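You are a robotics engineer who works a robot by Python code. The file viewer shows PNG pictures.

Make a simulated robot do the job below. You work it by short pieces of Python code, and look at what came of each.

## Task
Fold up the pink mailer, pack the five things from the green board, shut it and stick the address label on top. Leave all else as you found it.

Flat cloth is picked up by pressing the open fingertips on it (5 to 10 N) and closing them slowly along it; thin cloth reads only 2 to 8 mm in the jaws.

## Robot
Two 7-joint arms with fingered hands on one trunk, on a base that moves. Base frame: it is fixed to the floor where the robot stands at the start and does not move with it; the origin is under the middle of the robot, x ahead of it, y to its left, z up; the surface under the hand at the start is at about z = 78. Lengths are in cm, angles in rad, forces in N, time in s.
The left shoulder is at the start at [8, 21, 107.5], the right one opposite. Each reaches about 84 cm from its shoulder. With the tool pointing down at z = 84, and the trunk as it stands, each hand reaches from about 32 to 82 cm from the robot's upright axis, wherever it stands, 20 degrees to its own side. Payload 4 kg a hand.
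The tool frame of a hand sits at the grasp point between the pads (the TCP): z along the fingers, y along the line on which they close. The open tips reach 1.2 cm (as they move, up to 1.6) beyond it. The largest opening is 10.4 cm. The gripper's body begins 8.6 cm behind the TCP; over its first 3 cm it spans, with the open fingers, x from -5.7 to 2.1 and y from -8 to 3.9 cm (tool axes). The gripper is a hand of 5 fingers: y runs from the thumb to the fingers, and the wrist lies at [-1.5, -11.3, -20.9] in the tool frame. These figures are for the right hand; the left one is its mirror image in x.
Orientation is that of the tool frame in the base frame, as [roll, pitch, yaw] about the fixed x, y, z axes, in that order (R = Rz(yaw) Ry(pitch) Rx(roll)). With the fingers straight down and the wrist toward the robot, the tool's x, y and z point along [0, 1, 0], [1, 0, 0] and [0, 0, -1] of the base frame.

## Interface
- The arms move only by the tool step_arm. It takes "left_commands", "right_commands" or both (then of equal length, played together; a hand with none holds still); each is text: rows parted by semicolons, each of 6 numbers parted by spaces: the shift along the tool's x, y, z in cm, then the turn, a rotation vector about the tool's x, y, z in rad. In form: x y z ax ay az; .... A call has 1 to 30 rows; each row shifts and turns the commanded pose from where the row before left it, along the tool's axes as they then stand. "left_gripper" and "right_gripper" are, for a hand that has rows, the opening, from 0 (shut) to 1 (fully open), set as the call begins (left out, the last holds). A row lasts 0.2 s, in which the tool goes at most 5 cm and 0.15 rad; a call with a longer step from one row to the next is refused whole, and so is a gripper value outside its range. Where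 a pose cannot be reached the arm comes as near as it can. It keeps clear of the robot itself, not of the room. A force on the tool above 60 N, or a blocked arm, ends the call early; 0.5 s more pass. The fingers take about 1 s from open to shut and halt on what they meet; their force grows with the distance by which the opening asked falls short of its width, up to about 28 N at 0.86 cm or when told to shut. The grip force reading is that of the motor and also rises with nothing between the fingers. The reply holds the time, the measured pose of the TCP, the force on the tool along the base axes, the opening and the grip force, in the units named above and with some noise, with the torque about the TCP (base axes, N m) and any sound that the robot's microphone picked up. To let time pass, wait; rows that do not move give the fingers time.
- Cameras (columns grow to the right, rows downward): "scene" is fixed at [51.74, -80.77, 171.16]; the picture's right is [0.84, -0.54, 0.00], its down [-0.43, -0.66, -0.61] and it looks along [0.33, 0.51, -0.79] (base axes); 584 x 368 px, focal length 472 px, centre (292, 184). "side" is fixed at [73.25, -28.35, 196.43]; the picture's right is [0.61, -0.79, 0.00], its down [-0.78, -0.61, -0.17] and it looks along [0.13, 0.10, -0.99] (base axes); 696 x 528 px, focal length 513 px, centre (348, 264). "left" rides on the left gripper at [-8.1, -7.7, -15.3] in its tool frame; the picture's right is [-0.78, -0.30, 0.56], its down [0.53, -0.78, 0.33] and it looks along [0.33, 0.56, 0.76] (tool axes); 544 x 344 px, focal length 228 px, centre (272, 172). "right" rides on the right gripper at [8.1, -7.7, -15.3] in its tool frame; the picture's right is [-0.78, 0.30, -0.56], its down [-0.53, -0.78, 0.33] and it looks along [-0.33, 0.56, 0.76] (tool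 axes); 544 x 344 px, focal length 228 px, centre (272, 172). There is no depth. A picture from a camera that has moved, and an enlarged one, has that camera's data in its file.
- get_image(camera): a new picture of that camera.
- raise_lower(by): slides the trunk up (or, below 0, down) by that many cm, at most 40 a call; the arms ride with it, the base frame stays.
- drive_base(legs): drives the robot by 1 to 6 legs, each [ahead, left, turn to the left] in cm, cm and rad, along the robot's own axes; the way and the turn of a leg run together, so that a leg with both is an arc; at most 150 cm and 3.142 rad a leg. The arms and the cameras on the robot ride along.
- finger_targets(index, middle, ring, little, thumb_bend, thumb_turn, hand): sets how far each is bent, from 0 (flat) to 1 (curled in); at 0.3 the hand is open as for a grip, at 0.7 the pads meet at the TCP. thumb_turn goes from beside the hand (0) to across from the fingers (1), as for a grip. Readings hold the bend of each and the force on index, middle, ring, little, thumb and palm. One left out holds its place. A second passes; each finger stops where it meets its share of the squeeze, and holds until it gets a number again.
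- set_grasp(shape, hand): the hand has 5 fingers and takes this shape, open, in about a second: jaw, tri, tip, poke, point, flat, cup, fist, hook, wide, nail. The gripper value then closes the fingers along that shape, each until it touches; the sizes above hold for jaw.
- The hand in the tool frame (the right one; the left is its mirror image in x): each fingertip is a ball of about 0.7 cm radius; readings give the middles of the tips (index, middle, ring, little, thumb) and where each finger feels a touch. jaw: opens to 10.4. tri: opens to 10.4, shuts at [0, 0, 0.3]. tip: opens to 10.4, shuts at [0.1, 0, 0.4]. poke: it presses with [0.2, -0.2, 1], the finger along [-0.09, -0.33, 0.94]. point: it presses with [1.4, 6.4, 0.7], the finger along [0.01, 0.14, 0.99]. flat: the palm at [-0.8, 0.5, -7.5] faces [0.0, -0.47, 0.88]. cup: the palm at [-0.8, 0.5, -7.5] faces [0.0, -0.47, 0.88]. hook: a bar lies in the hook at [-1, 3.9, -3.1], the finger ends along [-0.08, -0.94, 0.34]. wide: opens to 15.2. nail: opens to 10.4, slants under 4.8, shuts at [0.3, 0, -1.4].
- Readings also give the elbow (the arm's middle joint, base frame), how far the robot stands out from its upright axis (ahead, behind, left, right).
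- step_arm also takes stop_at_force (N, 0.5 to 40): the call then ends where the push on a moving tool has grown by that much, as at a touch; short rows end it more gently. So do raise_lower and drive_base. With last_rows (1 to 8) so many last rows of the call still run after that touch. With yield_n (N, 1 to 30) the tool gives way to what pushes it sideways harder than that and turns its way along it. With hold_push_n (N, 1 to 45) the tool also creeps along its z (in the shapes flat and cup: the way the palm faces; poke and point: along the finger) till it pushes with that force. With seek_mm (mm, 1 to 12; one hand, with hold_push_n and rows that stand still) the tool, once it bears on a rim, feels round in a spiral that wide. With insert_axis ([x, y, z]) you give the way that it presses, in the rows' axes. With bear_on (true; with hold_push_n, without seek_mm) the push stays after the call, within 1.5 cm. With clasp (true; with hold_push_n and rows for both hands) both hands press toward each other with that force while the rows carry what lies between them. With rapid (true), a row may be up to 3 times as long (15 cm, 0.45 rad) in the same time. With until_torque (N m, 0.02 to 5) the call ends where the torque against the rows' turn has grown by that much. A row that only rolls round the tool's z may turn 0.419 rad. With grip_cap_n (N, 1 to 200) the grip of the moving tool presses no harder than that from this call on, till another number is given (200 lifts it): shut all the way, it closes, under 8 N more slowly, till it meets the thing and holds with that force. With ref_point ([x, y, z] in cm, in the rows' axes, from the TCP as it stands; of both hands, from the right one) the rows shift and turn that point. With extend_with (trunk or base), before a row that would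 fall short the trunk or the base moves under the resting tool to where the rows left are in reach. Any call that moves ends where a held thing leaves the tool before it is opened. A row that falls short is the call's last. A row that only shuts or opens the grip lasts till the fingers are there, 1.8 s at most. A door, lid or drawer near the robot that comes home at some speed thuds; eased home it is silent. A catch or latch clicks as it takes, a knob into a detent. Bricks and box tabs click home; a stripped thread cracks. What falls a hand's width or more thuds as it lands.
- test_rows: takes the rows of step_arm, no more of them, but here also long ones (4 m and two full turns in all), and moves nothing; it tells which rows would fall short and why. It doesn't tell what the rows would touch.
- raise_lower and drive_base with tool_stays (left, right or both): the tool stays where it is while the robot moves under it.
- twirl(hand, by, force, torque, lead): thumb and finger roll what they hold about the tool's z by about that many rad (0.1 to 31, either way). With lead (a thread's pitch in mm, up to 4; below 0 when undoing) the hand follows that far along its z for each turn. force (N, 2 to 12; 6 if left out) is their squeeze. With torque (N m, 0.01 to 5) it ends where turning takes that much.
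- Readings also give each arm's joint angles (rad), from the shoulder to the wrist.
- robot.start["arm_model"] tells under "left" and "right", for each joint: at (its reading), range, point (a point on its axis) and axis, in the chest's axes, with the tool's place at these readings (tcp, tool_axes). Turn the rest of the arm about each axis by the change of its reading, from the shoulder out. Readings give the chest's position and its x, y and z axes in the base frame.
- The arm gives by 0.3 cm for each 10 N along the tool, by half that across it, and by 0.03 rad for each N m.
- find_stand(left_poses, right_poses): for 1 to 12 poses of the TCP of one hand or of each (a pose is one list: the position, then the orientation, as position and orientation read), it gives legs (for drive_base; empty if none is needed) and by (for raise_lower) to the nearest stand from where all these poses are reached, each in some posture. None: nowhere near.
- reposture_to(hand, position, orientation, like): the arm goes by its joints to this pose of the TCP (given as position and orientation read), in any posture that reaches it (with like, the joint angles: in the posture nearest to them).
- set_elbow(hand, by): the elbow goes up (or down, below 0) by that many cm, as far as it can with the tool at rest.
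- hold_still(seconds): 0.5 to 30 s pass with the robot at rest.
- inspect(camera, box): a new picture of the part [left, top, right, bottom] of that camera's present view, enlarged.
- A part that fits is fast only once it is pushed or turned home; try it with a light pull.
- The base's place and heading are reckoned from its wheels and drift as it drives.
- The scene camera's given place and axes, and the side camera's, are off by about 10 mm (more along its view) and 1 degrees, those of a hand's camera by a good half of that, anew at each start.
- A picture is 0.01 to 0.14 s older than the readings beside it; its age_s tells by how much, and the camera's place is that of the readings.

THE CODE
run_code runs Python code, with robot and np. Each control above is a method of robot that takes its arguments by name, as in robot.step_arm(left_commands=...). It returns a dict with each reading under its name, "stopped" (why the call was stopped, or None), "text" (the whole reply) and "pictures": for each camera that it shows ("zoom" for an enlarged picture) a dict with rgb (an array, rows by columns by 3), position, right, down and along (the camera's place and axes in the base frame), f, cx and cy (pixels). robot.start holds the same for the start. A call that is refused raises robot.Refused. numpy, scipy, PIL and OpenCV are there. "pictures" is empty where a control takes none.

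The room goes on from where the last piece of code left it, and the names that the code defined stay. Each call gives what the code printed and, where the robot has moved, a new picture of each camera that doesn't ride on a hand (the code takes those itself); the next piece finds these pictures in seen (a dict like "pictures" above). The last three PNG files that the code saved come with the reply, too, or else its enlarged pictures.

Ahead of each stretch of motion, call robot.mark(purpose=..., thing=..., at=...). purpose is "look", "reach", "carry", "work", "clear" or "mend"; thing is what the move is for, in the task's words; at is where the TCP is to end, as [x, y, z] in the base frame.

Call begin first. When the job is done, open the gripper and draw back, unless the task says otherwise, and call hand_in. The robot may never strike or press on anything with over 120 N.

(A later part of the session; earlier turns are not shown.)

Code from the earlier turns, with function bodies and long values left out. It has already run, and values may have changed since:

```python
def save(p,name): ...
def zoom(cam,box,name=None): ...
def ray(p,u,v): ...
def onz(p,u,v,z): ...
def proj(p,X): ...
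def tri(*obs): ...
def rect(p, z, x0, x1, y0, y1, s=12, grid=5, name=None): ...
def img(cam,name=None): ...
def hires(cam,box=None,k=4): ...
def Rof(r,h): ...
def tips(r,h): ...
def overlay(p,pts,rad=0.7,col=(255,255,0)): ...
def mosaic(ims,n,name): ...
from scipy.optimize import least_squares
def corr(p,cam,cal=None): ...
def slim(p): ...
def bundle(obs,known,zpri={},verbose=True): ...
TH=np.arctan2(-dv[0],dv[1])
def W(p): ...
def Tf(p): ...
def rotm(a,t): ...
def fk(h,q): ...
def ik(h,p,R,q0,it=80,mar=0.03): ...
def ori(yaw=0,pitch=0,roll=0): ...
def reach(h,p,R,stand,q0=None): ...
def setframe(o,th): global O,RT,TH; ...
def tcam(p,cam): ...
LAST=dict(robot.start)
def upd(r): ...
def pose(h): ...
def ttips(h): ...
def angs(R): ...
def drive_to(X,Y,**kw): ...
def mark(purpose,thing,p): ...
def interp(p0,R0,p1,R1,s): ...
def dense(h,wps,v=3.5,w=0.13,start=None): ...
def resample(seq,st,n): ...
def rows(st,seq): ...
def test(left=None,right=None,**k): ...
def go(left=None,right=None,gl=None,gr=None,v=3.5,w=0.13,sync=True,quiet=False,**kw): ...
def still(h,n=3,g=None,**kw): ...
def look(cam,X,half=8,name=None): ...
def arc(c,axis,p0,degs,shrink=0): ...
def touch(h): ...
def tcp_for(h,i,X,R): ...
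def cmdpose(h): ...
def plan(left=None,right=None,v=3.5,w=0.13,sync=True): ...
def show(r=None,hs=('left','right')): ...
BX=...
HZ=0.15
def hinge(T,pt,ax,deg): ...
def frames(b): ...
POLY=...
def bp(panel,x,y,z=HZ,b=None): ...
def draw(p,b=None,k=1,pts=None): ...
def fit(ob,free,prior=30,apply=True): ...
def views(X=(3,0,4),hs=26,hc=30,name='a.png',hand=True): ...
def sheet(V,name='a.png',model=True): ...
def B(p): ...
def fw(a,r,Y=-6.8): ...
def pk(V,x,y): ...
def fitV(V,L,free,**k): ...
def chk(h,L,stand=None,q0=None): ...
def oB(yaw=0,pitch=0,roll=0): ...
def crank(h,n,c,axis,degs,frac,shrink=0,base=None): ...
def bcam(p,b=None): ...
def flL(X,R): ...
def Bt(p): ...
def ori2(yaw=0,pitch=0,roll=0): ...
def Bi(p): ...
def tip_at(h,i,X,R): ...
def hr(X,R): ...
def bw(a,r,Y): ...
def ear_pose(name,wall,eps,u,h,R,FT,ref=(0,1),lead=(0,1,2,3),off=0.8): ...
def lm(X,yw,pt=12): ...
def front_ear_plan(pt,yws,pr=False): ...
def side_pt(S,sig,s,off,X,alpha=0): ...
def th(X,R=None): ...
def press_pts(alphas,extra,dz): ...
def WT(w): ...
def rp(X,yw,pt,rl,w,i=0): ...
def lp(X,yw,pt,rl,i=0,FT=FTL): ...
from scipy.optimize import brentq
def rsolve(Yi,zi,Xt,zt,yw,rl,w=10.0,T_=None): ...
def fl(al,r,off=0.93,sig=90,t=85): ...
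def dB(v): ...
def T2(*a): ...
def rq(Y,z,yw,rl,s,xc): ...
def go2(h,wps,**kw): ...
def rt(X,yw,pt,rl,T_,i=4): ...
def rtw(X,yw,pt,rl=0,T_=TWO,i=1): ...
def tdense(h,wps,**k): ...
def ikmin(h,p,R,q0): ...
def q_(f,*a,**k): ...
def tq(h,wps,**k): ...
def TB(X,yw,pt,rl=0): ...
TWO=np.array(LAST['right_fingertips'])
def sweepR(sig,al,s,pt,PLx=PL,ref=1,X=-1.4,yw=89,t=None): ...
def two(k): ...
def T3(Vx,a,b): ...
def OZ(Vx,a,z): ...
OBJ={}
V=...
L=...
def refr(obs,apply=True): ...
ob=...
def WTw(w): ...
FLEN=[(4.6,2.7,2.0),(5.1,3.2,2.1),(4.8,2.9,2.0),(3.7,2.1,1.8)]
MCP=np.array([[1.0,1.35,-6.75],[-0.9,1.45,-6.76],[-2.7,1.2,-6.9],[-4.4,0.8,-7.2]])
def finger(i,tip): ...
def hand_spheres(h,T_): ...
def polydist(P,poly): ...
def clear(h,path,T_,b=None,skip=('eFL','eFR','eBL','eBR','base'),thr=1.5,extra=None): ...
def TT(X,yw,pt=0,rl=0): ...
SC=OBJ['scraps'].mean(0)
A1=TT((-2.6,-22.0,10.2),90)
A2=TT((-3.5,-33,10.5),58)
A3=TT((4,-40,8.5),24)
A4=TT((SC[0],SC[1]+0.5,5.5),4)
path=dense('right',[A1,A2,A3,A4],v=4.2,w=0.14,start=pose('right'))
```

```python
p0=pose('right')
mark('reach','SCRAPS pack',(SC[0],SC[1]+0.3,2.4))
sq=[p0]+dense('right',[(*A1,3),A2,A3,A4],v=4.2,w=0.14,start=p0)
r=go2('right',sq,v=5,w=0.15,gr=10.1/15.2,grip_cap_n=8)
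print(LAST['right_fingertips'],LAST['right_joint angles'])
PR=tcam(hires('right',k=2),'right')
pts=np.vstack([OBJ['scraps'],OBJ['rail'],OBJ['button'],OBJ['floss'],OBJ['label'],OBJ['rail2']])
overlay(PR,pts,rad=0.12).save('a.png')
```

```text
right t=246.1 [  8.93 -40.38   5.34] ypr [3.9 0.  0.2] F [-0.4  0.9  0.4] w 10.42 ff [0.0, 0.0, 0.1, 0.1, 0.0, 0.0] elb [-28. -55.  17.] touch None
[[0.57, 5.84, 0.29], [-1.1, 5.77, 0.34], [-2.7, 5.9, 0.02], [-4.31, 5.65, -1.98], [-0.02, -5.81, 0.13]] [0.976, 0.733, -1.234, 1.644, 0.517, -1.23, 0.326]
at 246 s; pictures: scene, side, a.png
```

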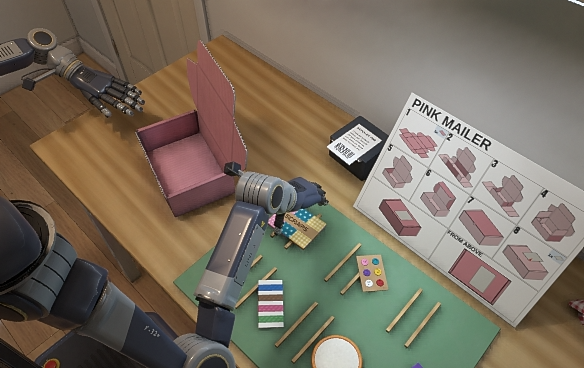

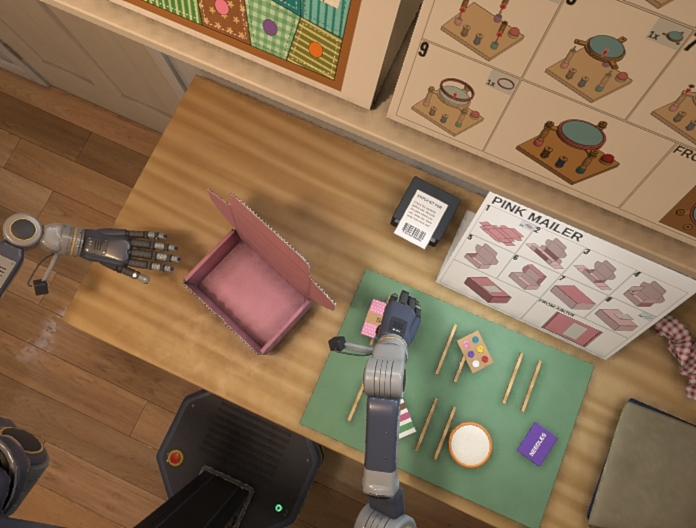

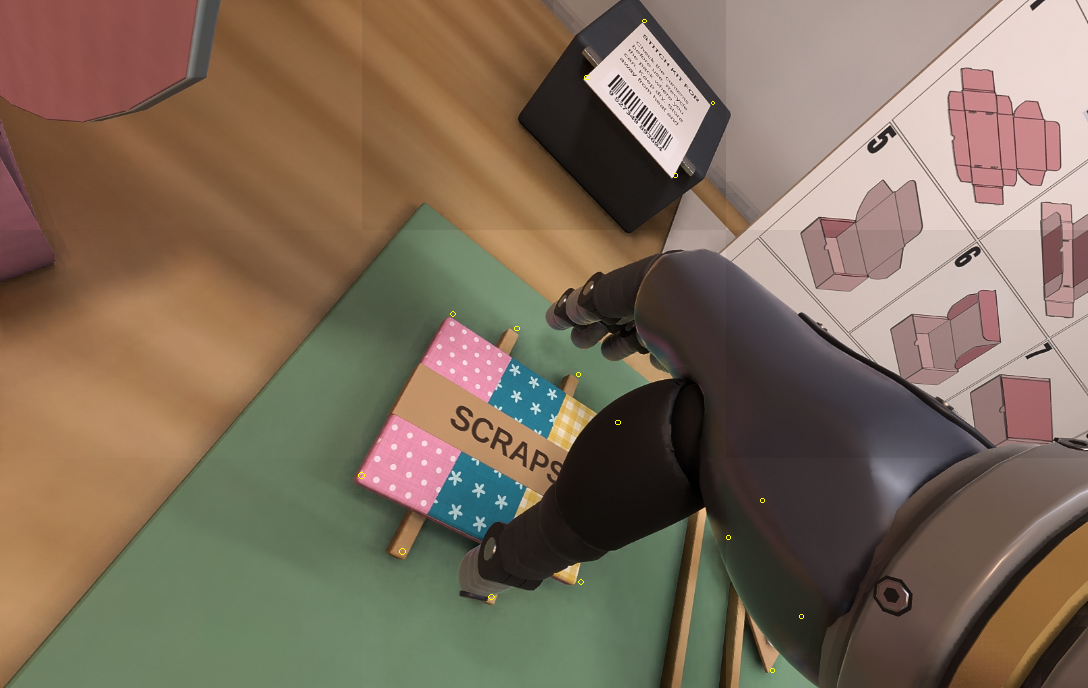

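```python
ob=[(PR,np.array(uv),X) for uv,X in[((450,317),OBJ['scraps'][0]),((358,478),OBJ['scraps'][3]),((577,584),OBJ['scraps'][2]),((513,331),OBJ['rail'][0]),((398,553),OBJ['rail'][1]),((574,376),OBJ['rail'][2]),((770,673),OBJ['button'][3]),((644,22),OBJ['label'][0]),((714,105),OBJ['label'][1]),((674,177),OBJ['label'][2]),((585,79),OBJ['label'][3])]]
refr(ob,True)
G=TT((SC[0],SC[1]+0.3,2.38),4,0.8)
r=go(right=[(*G,1.2)],stop_at_force=4)
def grip(n=3,cap=8):
    r=upd(robot.step_arm(right_commands='0 0 0 0 0 0',right_gripper=0.0,grip_cap_n=cap));show(r,['right']);print('grip',LAST['right_gripper_force'],ttips('right').round(2).tolist());return r
if not r.get('stopped'): grip()
V={'side':look('side',SC,12),'scene':look('scene',SC,12),'right':tcam(img('right'),'right')};sheet(V,'a.png',model=False)
```

```text
dx,dy,dth [ 0.09 -0.28] 0.19 res [1.1 0.5 0.5 1.1 0.6 1.6 1.1 0.3 1.3 0.5 0.8]
right t=247.7 [  8.94 -40.78   2.36] ypr [ 3.9  0.7 -0.1] F [ 0.2 -0.6  0.5] w 10.42 ff [0.0, 0.1, 0.0, 0.0, 0.1, 0.0] elb [-30. -54.  16.] touch None
right t=249.0 [  8.96 -40.78   2.38] ypr [ 3.9  0.7 -0.1] F [0.1 0.4 0.2] w 8.06 ff [0.6, 0.4, 0.1, 0.1, 1.0, 0.0] elb [-29. -55.  16.] touch [(0, array([ 12.51, -39.89,   2.  ])), (1, array([ 12.58, -41.61,   2.04])), (4, array([  4.21, -41.06,   2.38]))]
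grip 1.0 [[13.12, -39.99, 2.02], [13.2, -41.6, 2.1], [13.62, -43.12, 2.36], [13.45, -44.77, 3.62], [3.44, -41.11, 2.14]]
at 249 s; pictures: scene, side, a.png
```

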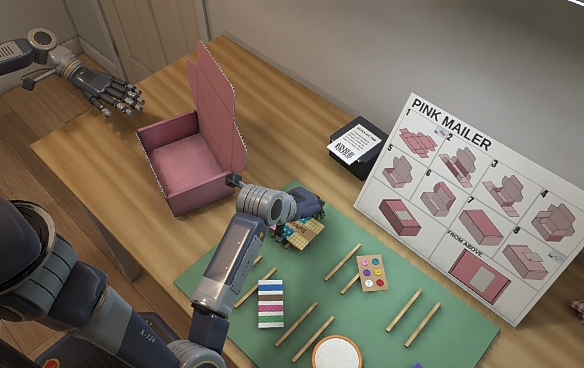

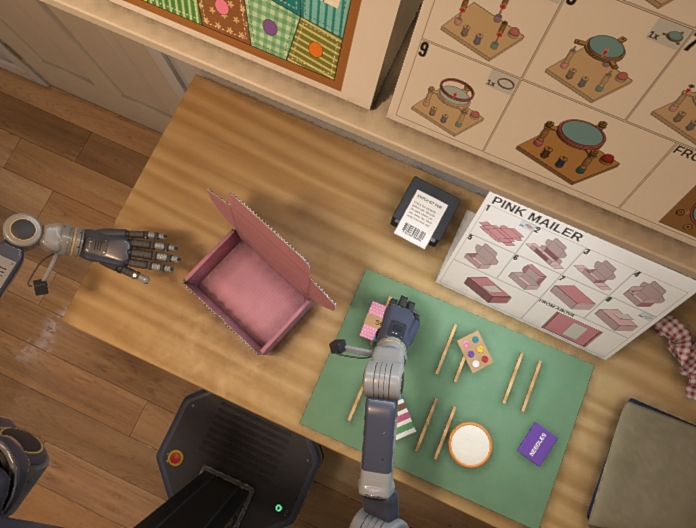

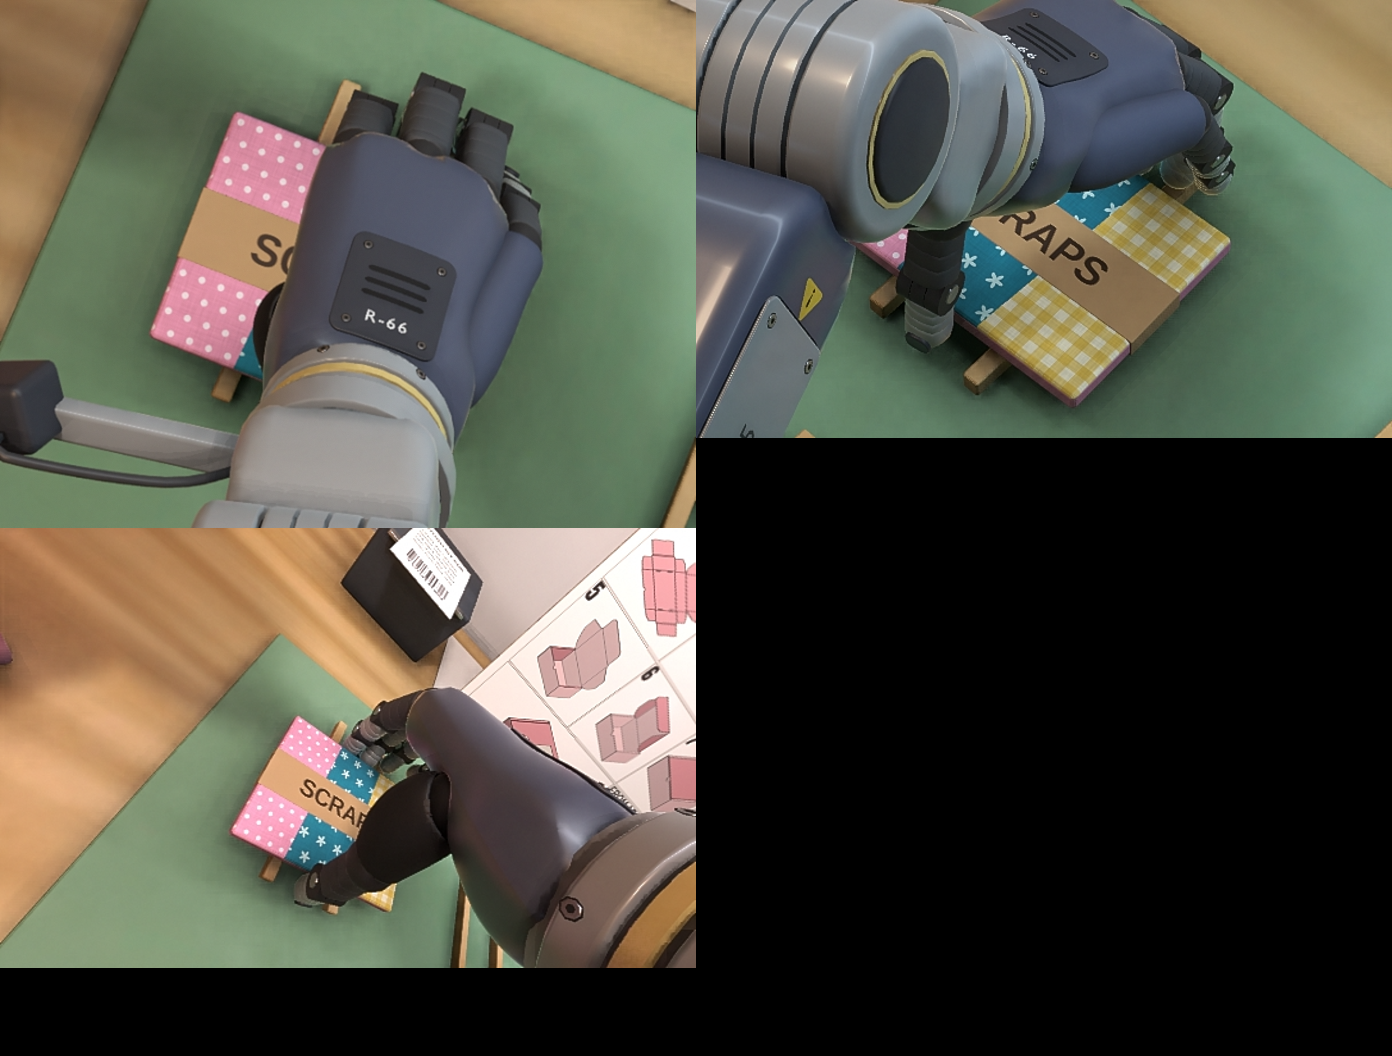

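```python
from PIL import Image
for c in ['scene','side','right']:
    r=robot.get_image(camera=c)
    Image.fromarray(np.array(r['pictures'][c]['rgb']).astype('uint8')).resize((r['pictures'][c]['rgb'].shape[1]*2,r['pictures'][c]['rgb'].shape[0]*2),Image.LANCZOS).save(c+'_now.png')
print(r['text'][-900:])
```

```text
taken
at 249 s; pictures: scene_now.png, side_now.png, right_now.png
```

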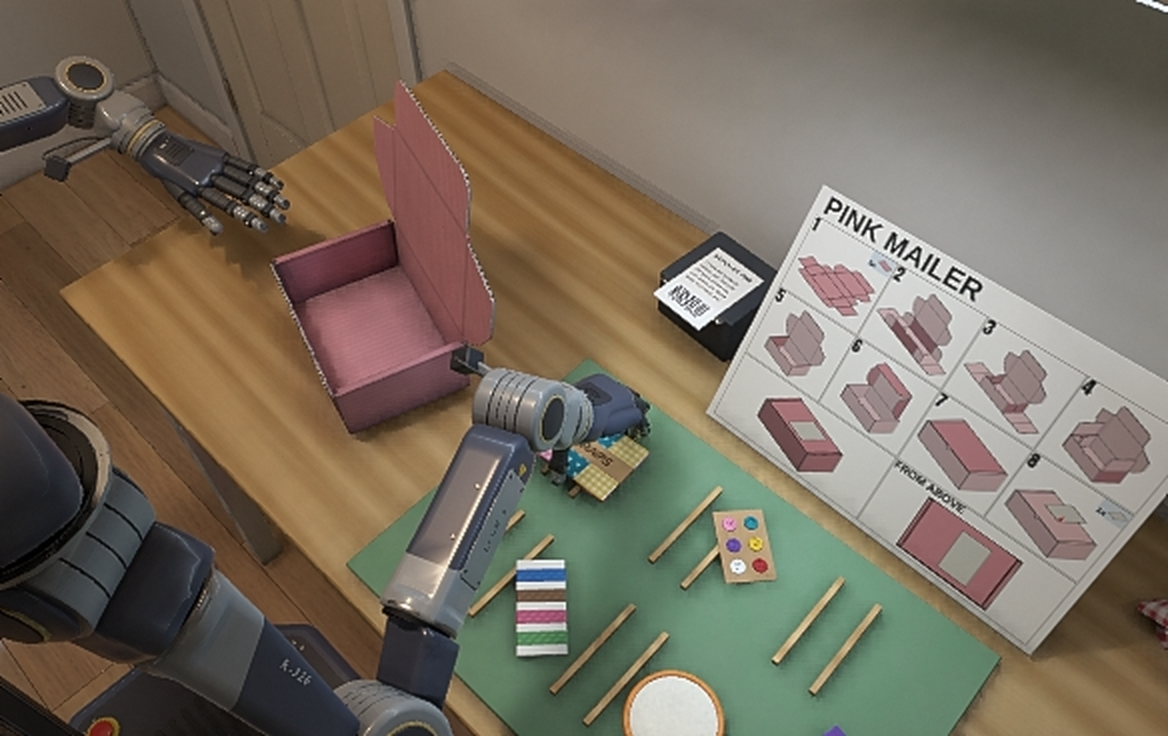

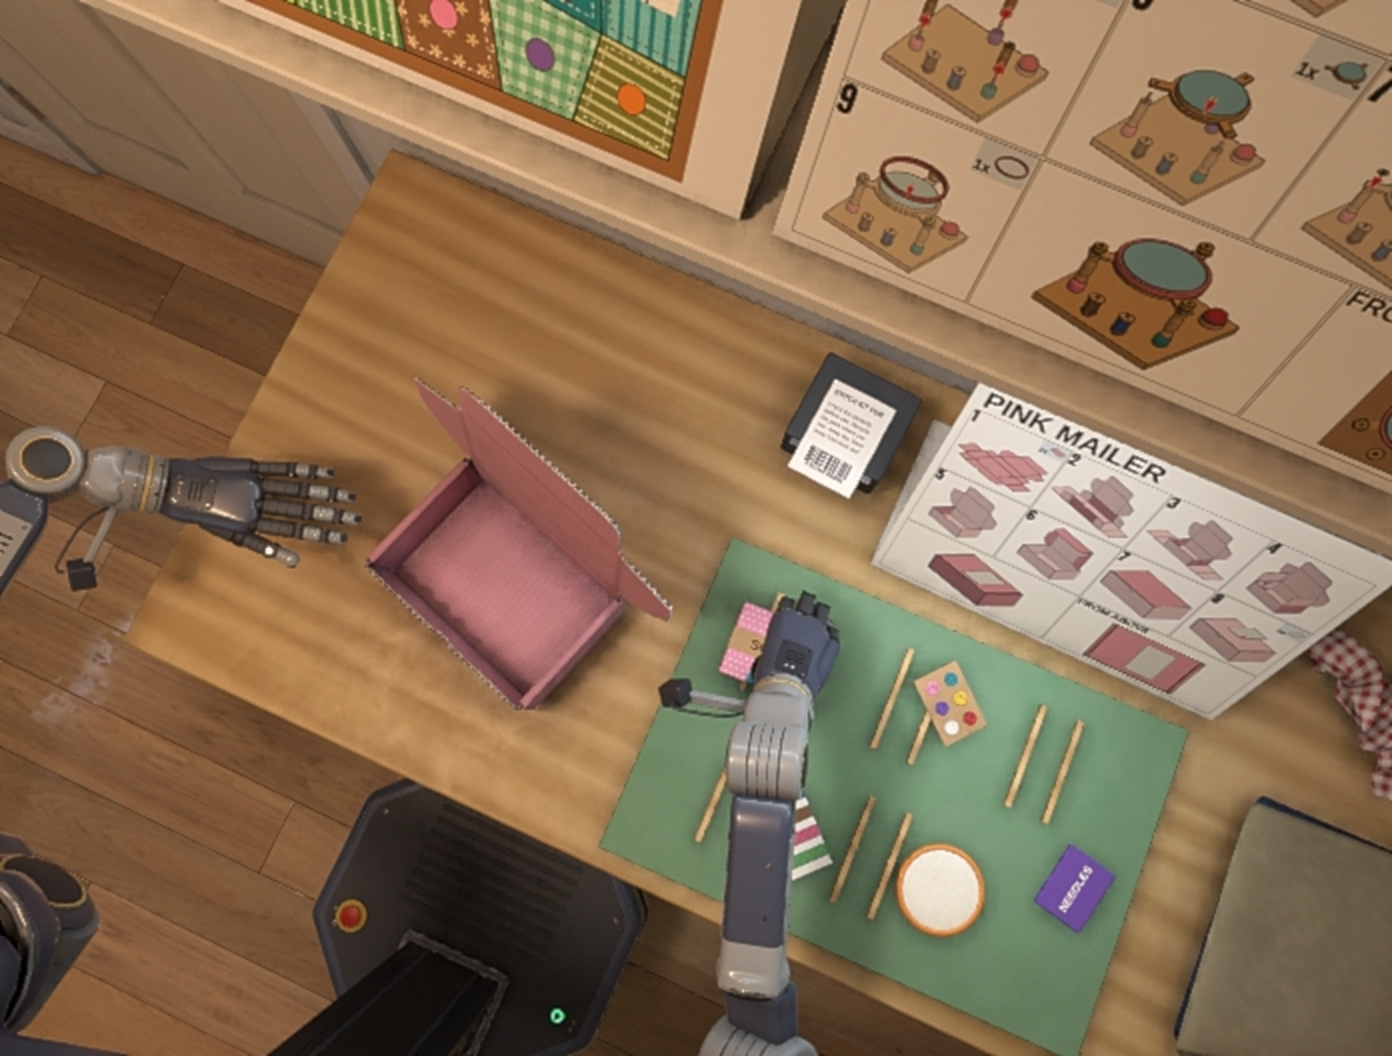

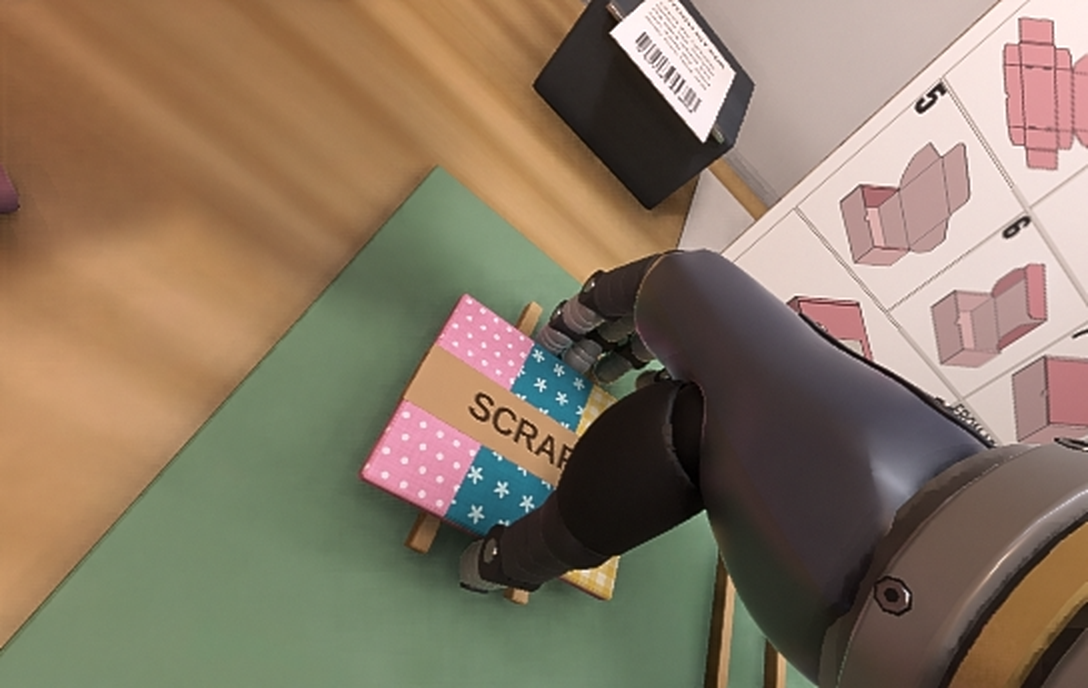

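```python
def slab(x0,x1,y0,y1,z,r=0.4,n=7):
    P=[(x,y) for x in np.linspace(x0+r,x1-r,n) for y in (y0+r,y1-r)]+[(x,y) for y in np.linspace(y0+r,y1-r,n) for x in (x0+r,x1-r)]
    return np.array([[x,y,z,r] for x,y in P])
Tn=np.array(LAST['right_fingertips'])
ex=slab(-5.75,5.15,-4.75,3.55,0.48)
by=BX['yaw']
for Yc in (3.0,3.6,4.2):
  for pt in (0,):
    pl=B((0.6,Yc+0.6,1.2));Rp=ori2(by+90,pt)
    path=[TT((8.9,-40.8,4.5),3.9,0.7),TT((3,-40.5,9.5),22),TT((-4.5,-34,11.5),52),TT((-3.6,-22,11.5),76),(B((0,0.5,11)),ori2(by+90)),(B((0.4,Yc+0.3,7)),ori2(by+90)),(pl,Rp)]
    D=dense('right',path,v=1.5,w=0.08)
    print(Yc,clear('right',D,Tn,extra=ex,thr=3),len(D))
    print('  open',clear('right',[(pl,Rp)],WTw(10.6),thr=3))
print(tq('right',path))
chk('right',[(str(i),p,R) for i,(p,R) in enumerate(path)])
```

```text
3.0 {'sR': (2.3, 'thumb', 28), 'tR': (2.3, 'thumb', 29), 'uR': (2.3, 'thumb', 29), 'front': (2.9, 'held', 23), 'lid': (1.8, 'palm', 41), 'back': (1.3, 'held', 41), 'sL': (1.3, 'middle1', 41), 'tL': (0.8, 'middle1', 39), 'uL': (0.6, 'middle1', 41)} 42
  open {'back': (1.9, 'little1', 0), 'lid': (1.8, 'palm', 0), 'sL': (0.5, 'middle2', 0), 'tL': (1.4, 'middle1', 0), 'uL': (-0.2, 'middle2', 0)}
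3.6 {'sR': (2.3, 'thumb', 28), 'tR': (2.3, 'thumb', 29), 'uR': (2.3, 'thumb', 29), 'front': (2.9, 'held', 23), 'lid': (1.8, 'palm', 41), 'back': (1.3, 'held', 41), 'tL': (0.3, 'middle1', 39), 'uL': (0.0, 'middle1', 41), 'sL': (0.7, 'middle1', 41)} 42
  open {'back': (1.9, 'little1', 0), 'lid': (1.8, 'palm', 0), 'sL': (-0.1, 'middle2', 0), 'tL': (1.1, 'middle1', 0), 'uL': (-0.8, 'middle2', 0)}
4.2 {'sR': (2.3, 'thumb', 28), 'tR': (2.3, 'thumb', 29), 'uR': (2.3, 'thumb', 29), 'front': (2.9, 'held', 23), 'lid': (1.8, 'palm', 41), 'back': (1.3, 'held', 41), 'tL': (-0.3, 'middle1', 39), 'uL': (-0.6, 'middle1', 41), 'sL': (0.1, 'middle1', 41), 'wL': (2.8, 'little2', 38)} 42
  open {'back': (1.9, 'little1', 0), 'lid': (1.8, 'palm', 0), 'sL': (-0.7, 'middle2', 0), 'tL': (0.9, 'middle1', 0), 'uL': (-1.0, 'middle2', 0), 'wL': (2.9, 'little1', 0)}
(22, 'every row is in reach')
right 0 err 0.0 margin 0.78 elb [-29. -53.  15.] wr [ -3. -43.  25.] [ 0.95  0.64 -1.16  1.63  0.45 -1.23  0.25]
right 1 err 0.0 margin 0.67 elb [-32. -58.  18.] wr [ -7. -46.  30.] [ 1.19  0.78 -1.3   1.85  0.82 -1.31  0.  ]
right 2 err 0.0 margin 0.56 elb [-32. -63.  24.] wr [-10. -44.  32.] [ 1.27  1.02 -1.52  2.01  1.24 -1.21 -0.26]
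right 3 err 0.0 margin 0.75 elb [-21. -58.  25.] wr [ -5. -33.  32.] [ 0.8   1.08 -1.45  1.82  1.36 -1.19 -0.41]
right 4 err 0.0 margin 0.88 elb [-13. -46.  25.] wr [  1. -20.  32.] [ 0.26  1.09 -1.28  1.43  1.2  -1.13 -0.24]
right 5 err 0.0 margin 0.93 elb [-13. -42.  23.] wr [  2. -17.  28.] [ 0.1   1.01 -1.19  1.24  1.11 -1.08 -0.32]
right 6 err 0.0 margin 1.00 elb [-15. -41.  20.] wr [  3. -16.  22.] [ 0.05  0.88 -1.12  1.12  1.02 -1.01 -0.44]
at 249 s; pictures: scene, side
```

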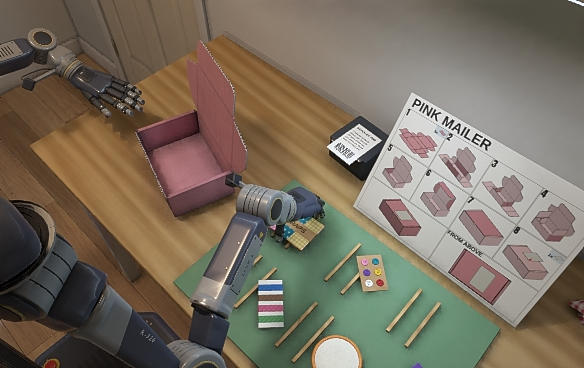

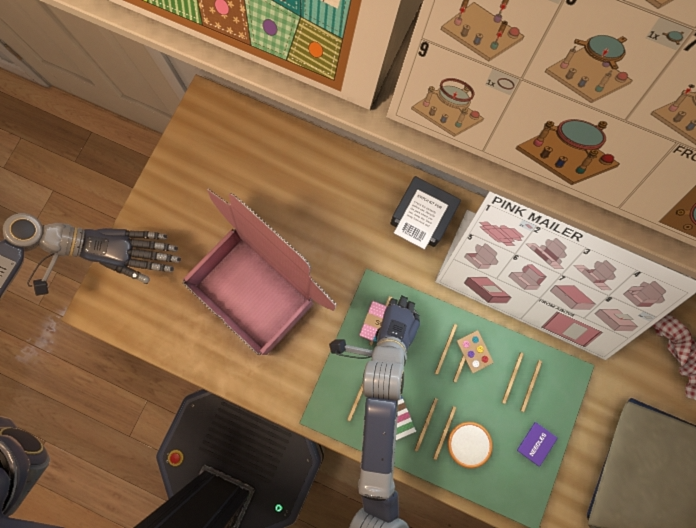

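```python
mark('reach','SCRAPS pack',(8.96,-40.78,2.38))
r=still('right',4)
print(LAST['right_gripper_force'],LAST['right_fingertips'])
```

```text
right t=250.0 [  8.96 -40.78   2.39] ypr [ 3.9  0.7 -0.1] F [-0.  -0.2  0.2] w 8.08 ff [4.4, 2.9, 0.0, 0.0, 7.2, 0.0] elb [-29. -55.  16.] touch [(0, array([ 12.76, -39.91,   2.07])), (1, array([ 12.67, -41.66,   1.98])), (4, array([  4.35, -41.07,   2.41]))]
8.0 [[0.65, 4.34, 0.47], [-1.11, 4.31, 0.4], [-2.71, 4.59, 0.11], [-4.35, 3.83, -1.2], [0.0, -5.15, 0.26]]
at 250 s; pictures: scene, side
```

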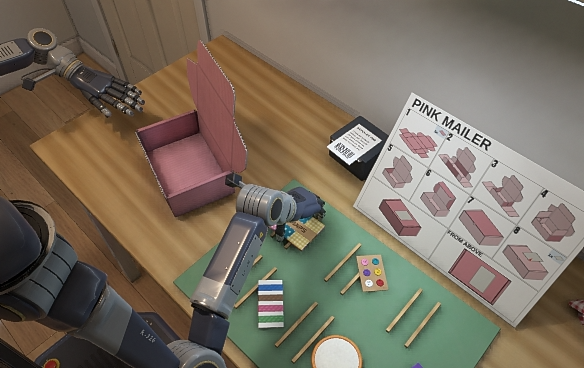

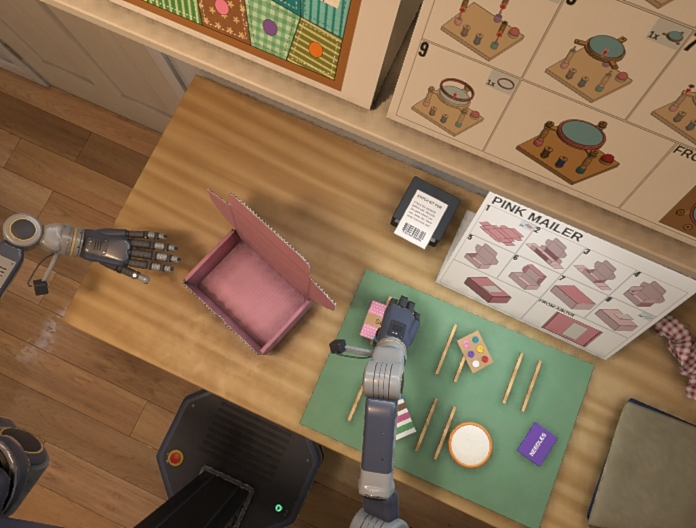

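```python
Yc=2.6
pl=B((0.4,Yc+0.45,1.25));Rp=ori2(by+90,0.7)
mark('carry','SCRAPS pack',pl)
r=go(right=[(*TT((8.9,-40.8,4.2),3.9,0.7),0.9),(*TT((3,-40.5,9.5),22),2.5)],w=0.11)
print(LAST['right_gripper_force'],LAST['right_fingertips'])
p=img('right','h.png')
```

```text
right t=252.0 [  3.14 -40.63   9.52] ypr [22.1  0.   0.1] F [0.5 0.8 0.2] w 7.99 ff [3.9, 2.6, 0.0, 0.1, 6.6, 0.0] elb [-32. -58.  18.] touch [(0, array([  6.31, -38.68,   9.15])), (1, array([  6.96, -40.3 ,   9.1 ])), (4, array([ -1.16, -42.4 ,   9.58]))]
8.2 [[0.58, 4.25, 0.39], [-1.13, 4.15, 0.33], [-2.71, 4.59, 0.11], [-4.35, 3.83, -1.2], [-0.02, -5.25, 0.29]]
at 252 s; pictures: scene, side, h.png
```

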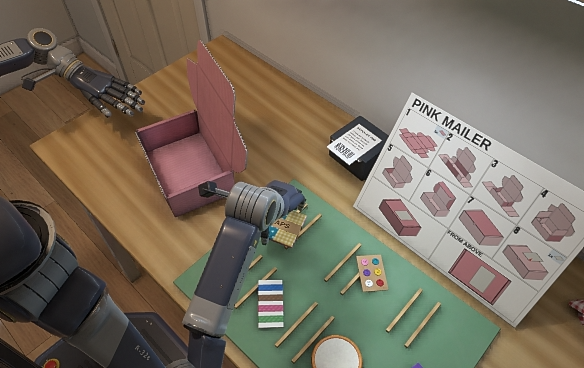

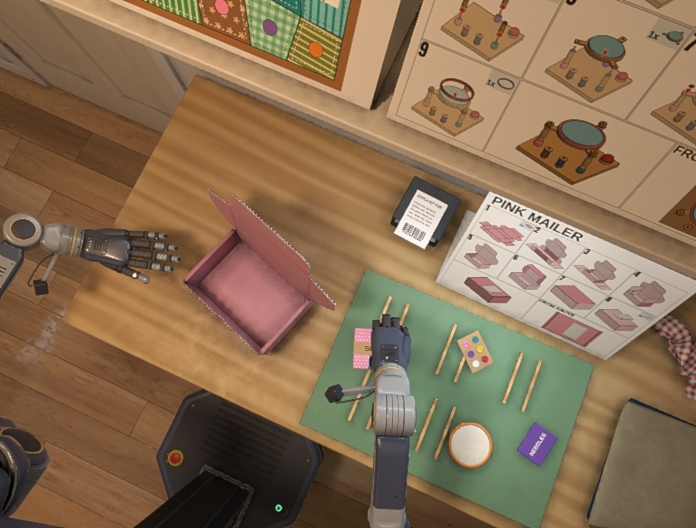

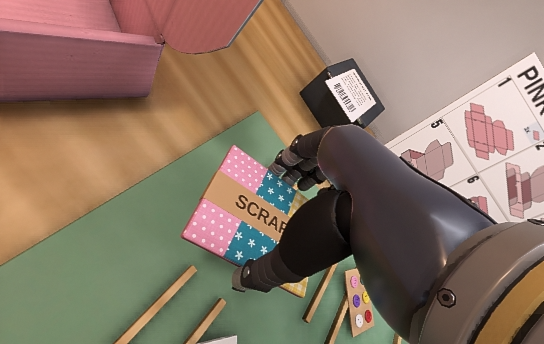

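```python
path=[TT((-4.5,-34,11.5),52),TT((-3.6,-22,11.5),76),(B((0,0.5,11)),ori2(by+90)),(B((0.3,Yc+0.2,6.5)),ori2(by+90)),(pl+[0,0,0.7],Rp,1.8)]
r=go(right=path,v=3.0,w=0.12)
print(LAST['right_gripper_force'],LAST['right_fingertips'],Bi(pose('right')[0]))
p=img('right','h.png')
```

```text
right t=256.6 [ 3.9  -6.6   1.91] ypr [72.6  0.7 -0.4] F [ 0.5  0.2 -0.8] w 7.98 ff [4.1, 2.6, 0.1, 0.0, 6.7, 0.0] elb [-14. -44.  21.] touch [(0, array([ 4.41, -2.88,  1.57])), (1, array([ 5.98, -3.45,  1.52])), (4, array([  2.5 , -11.07,   1.81]))]
8.1 [[0.58, 4.25, 0.39], [-1.13, 4.15, 0.33], [-2.71, 4.59, 0.11], [-4.35, 3.83, -1.2], [-0.02, -5.25, 0.29]] [0.47 3.21 1.91]
at 257 s; pictures: scene, side, h.png
```

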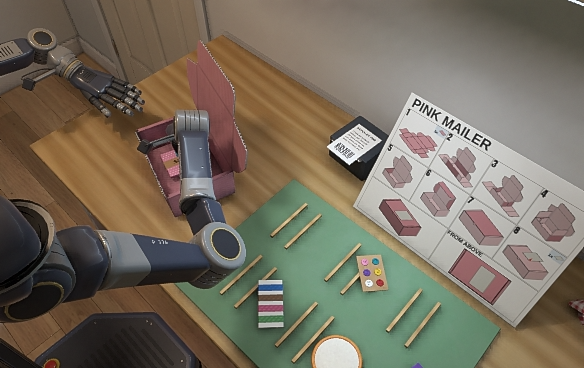

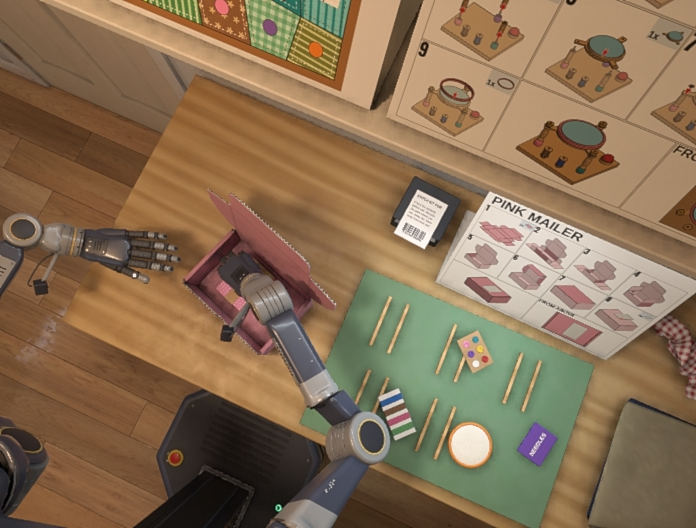

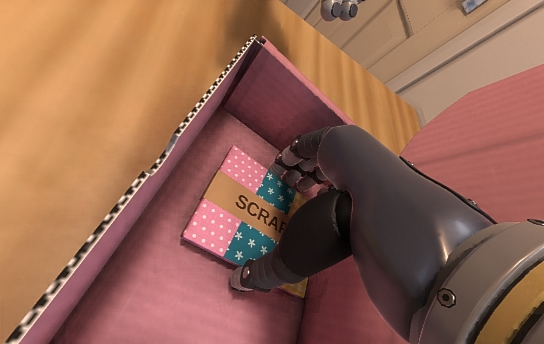

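```python
FC=np.array([-8.44,-50.36,0])
p0,R0=pose('right')
out=[(B((0.4,2.7,3.5)),ori2(by+90)),(B((-0.3,0.5,10.5)),ori2(by+88)),TT((-4.5,-22,11.5),55),TT((-7,-35,11),10),TT((-8.3,-47,8.5),-32),TT((-8.44,-50.36,5.0),-43.7)]
D=dense('right',out,v=1.5,w=0.08)
print(clear('right',D,WTw(10.2),thr=3),len(D))
print(tq('right',out+[TT((-8.44,-50.36,1.9),-43.7)]))
chk('right',[(str(i),p,R) for i,(p,R) in enumerate(out+[TT((-8.44,-50.36,1.9),-43.7),TT((-7.76,-67.6,1.9),-15),TT((-1.57,-80.95,1.9),-12),TT((-1.57,-80.95,1.9),-102),TT((11.3,-61.06,1.9),-39.5)])])
print(robot.start['arm_model']['right'])
```

```text
{'back': (2.2, 'little1', 0), 'lid': (2.2, 'palm', 0), 'sL': (1.2, 'middle2', 0), 'tL': (1.2, 'middle1', 0), 'uL': (0.6, 'middle2', 0), 'sR': (2.0, 'thumb', 10), 'tR': (1.9, 'thumb', 10), 'uR': (1.9, 'thumb', 10)} 41
(25, 'every row is in reach')
right 0 err 0.0 margin 0.95 elb [-15. -43.  20.] wr [  2. -18.  24.] [ 0.15  0.9  -1.17  1.25  1.05 -1.06 -0.39]
right 1 err 0.0 margin 0.86 elb [-13. -46.  24.] wr [ -0. -20.  31.] [ 0.26  1.05 -1.25  1.45  1.13 -1.15 -0.2 ]
right 2 err 0.0 margin 0.58 elb [-22. -58.  24.] wr [-10. -32.  32.] [ 0.85  1.03 -1.52  1.99  1.02 -1.18  0.11]
right 3 err 0.0 margin 0.28 elb [-31. -65.  29.] wr [-18. -38.  32.] [ 1.27  1.21 -1.82  2.29  0.63 -1.22  0.95]
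right 4 err 0.0 margin 0.31 elb [-35. -67.  34.] wr [-19. -42.  29.] [ 1.42  1.35 -2.    2.26  0.47 -1.38  1.61]
right 5 err 0.0 margin 0.41 elb [-36. -67.  32.] wr [-18. -44.  26.] [ 1.46  1.27 -2.08  2.15  0.38 -1.41  1.73]
right 6 err 0.0 margin 0.39 elb [-37. -66.  29.] wr [-18. -44.  23.] [ 1.47  1.19 -2.15  2.09  0.28 -1.37  1.74]
right 7 err 0.0 margin 0.11 elb [-45. -67.  38.] wr [-19. -66.  23.] [ 1.76  1.49 -2.12  1.65  1.11 -0.42  0.46]
right 8 err 0.0 margin 0.46 elb [-36. -60.  20.] wr [-13. -80.  23.] [ 1.41  0.9  -0.86  0.93  1.   -1.07 -0.63]
right 9 err 0.0 margin 0.56 elb [-25. -53.  17.] wr [ -1. -70.  23.] [ 0.87  0.79 -0.33  0.94 -0.36 -1.45  1.18]
right 10 err 0.0 margin 0.78 elb [-26. -48.  14.] wr [  2. -55.  23.] [ 0.69  0.6  -0.45  1.26 -0.02 -1.23  0.45]
{'at': [-0.11484, 0.79255, -0.00611, 1.79682, -0.07295, -1.94447, 0.07138], 'range': [[-1.8675, 1.8675], [-1.15192, 2.16421], [-2.56563, 2.56563], [0.03491, 2.56563], [-2.86234, 2.86234], [-2.00713, 2.00713], [-3.00197, 3.00197]], 'point': [[7.67, -21.06, 7.02], [7.69, -21.05, 0.02], [14.07, -20.32, -6.28], [27.58, -18.77, -22.41], [30.86, -18.34, -13.17], [41.42, -17.0, 4.22], [45.66, -16.99, -1.35]], 'axis': [[0.0029, 0.0005, -1.0], [0.1145, -0.9934, -0.0002], [0.7094, 0.0819, -0.7], [0.1188, -0.9929, 0.0042], [0.5179, 0.0656, 0.8529], [0.0568, -0.9975, 0.0423], [0.6056, 0.0007, -0.7958]], 'slides': [False, False, False, False, False, False, False], 'tcp': [52.87, -15.48, -16.64], 'tool_axes': [[0.0, 1.0, 0.0009], [1.0, 0.0, 0.0047], [0.0047, 0.0009, -1.0]]}
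at 257 s; pictures: scene, side
```

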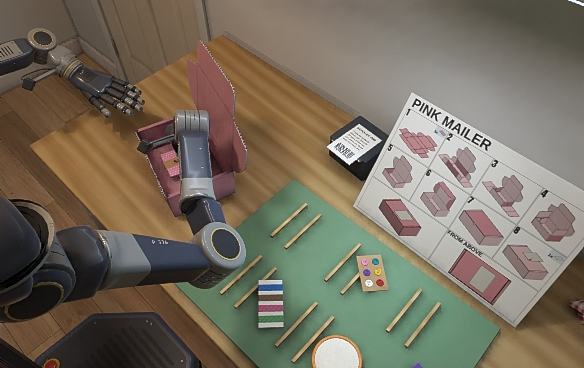

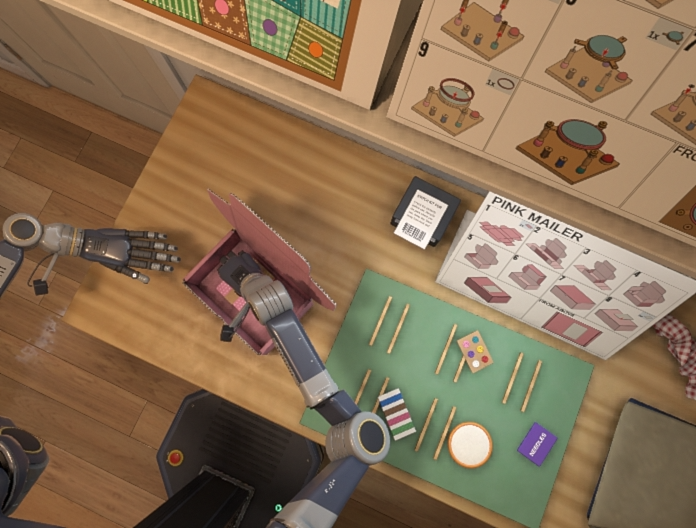

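```python
r=go(right=[(np.r_[p0[:2],1.38],Rp,0.3)])
mark('clear','SCRAPS pack',out[1][0])
r=go(right=[(B((0.45,2.85,1.42)),Rp,0.12)],gr=0.665)
print(LAST['right_fingertips'])
if sum(LAST['right_finger forces'][:5])<1.0:
    r=go2('right',[(*out[0],1.2),(*out[1],3.0)],w=0.12)
    mark('reach','floss card',(-8.44,-50.36,1.9))
    r=go2('right',out[2:],v=3.5,w=0.135,gr=0.46)
print(LAST['right_fingertips'])
p=img('right','h.png')
```

```text
right t=257.3 [ 3.56 -6.72  1.58] ypr [72.5  0.9  0.1] F [-0.4  0.4  1. ] w 7.98 ff [4.1, 3.6, 0.1, 0.0, 6.9, 0.0] elb [-15. -44.  20.] touch [(0, array([ 4.09, -3.01,  1.25])), (1, array([ 5.69, -3.45,  0.98])), (4, array([  2.13, -11.19,   1.52]))]
right t=258.3 [ 3.7  -6.88  1.3 ] ypr [72.   0.6  0.3] F [-0.3 -0.8  1.6] w 10.29 ff [0.0, 1.5, 0.0, 0.0, 0.0, 0.0] elb [-15. -44.  20.] touch [(1, array([ 6.49, -1.29,  0.25]))]
[[0.6, 5.4, 0.38], [-1.11, 5.77, 0.29], [-2.77, 5.69, 0.14], [-4.23, 5.33, -1.63], [-0.07, -6.16, 0.01]]
[[0.6, 5.4, 0.38], [-1.11, 5.77, 0.29], [-2.77, 5.69, 0.14], [-4.23, 5.33, -1.63], [-0.07, -6.16, 0.01]]
at 258 s; pictures: scene, side, h.png
```

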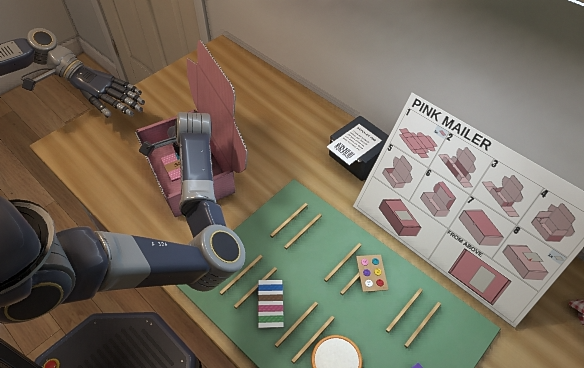

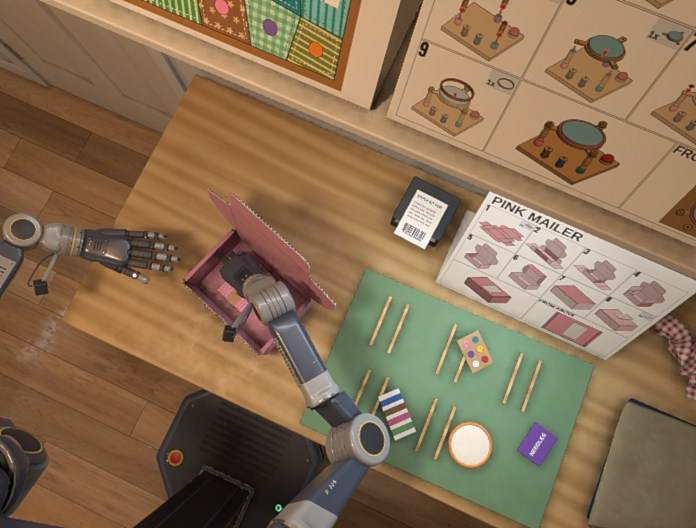

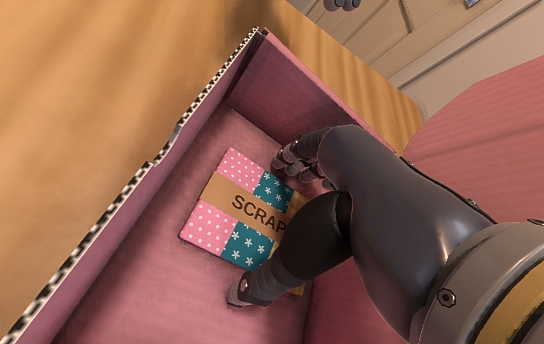

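```python
r=go2('right',[(*out[0],1.2),(*out[1],3.0)],w=0.12)
mark('reach','floss card',(-8.44,-50.36,1.9))
r=go2('right',out[2:],v=3.5,w=0.135,gr=0.46)
print(LAST['right_fingertips'])
VF={'right':look('right',(-8.44,-50.36,1.6),8),'scene':look('scene',(-8.44,-50.36,1.6),9)}
ims=[overlay(p,list(OBJ['floss'])+list(ttips('right')),rad=0.1).resize((1000,int(1000*p['rgb'].shape[0]/p['rgb'].shape[1])),Image.LANCZOS) for p in VF.values()]
ims[0].save('a.png');ims[1].save('b.png')
```

```text
right t=259.8 [ 2.64 -8.94 10.66] ypr [71.  -0.1 -0.5] F [0.  0.  0.2] w 10.41 ff [0.0, 0.0, 0.1, 0.0, 0.0, 0.0] elb [-13. -46.  23.] touch None
right t=264.1 [ -8.8  -50.23   4.79] ypr [-44.1  -0.    0.2] F [-1.  -0.7 -0.3] w 6.9 ff [0.0, 0.0, 0.0, 0.1, 0.0, 0.0] elb [-43. -57.  17.] touch None
[[0.63, 4.16, 0.41], [-1.05, 4.25, 0.39], [-2.74, 4.21, 0.03], [-4.24, 4.37, -1.32], [-0.02, -4.26, 0.27]]
at 264 s; pictures: scene, side, a.png, b.png
```

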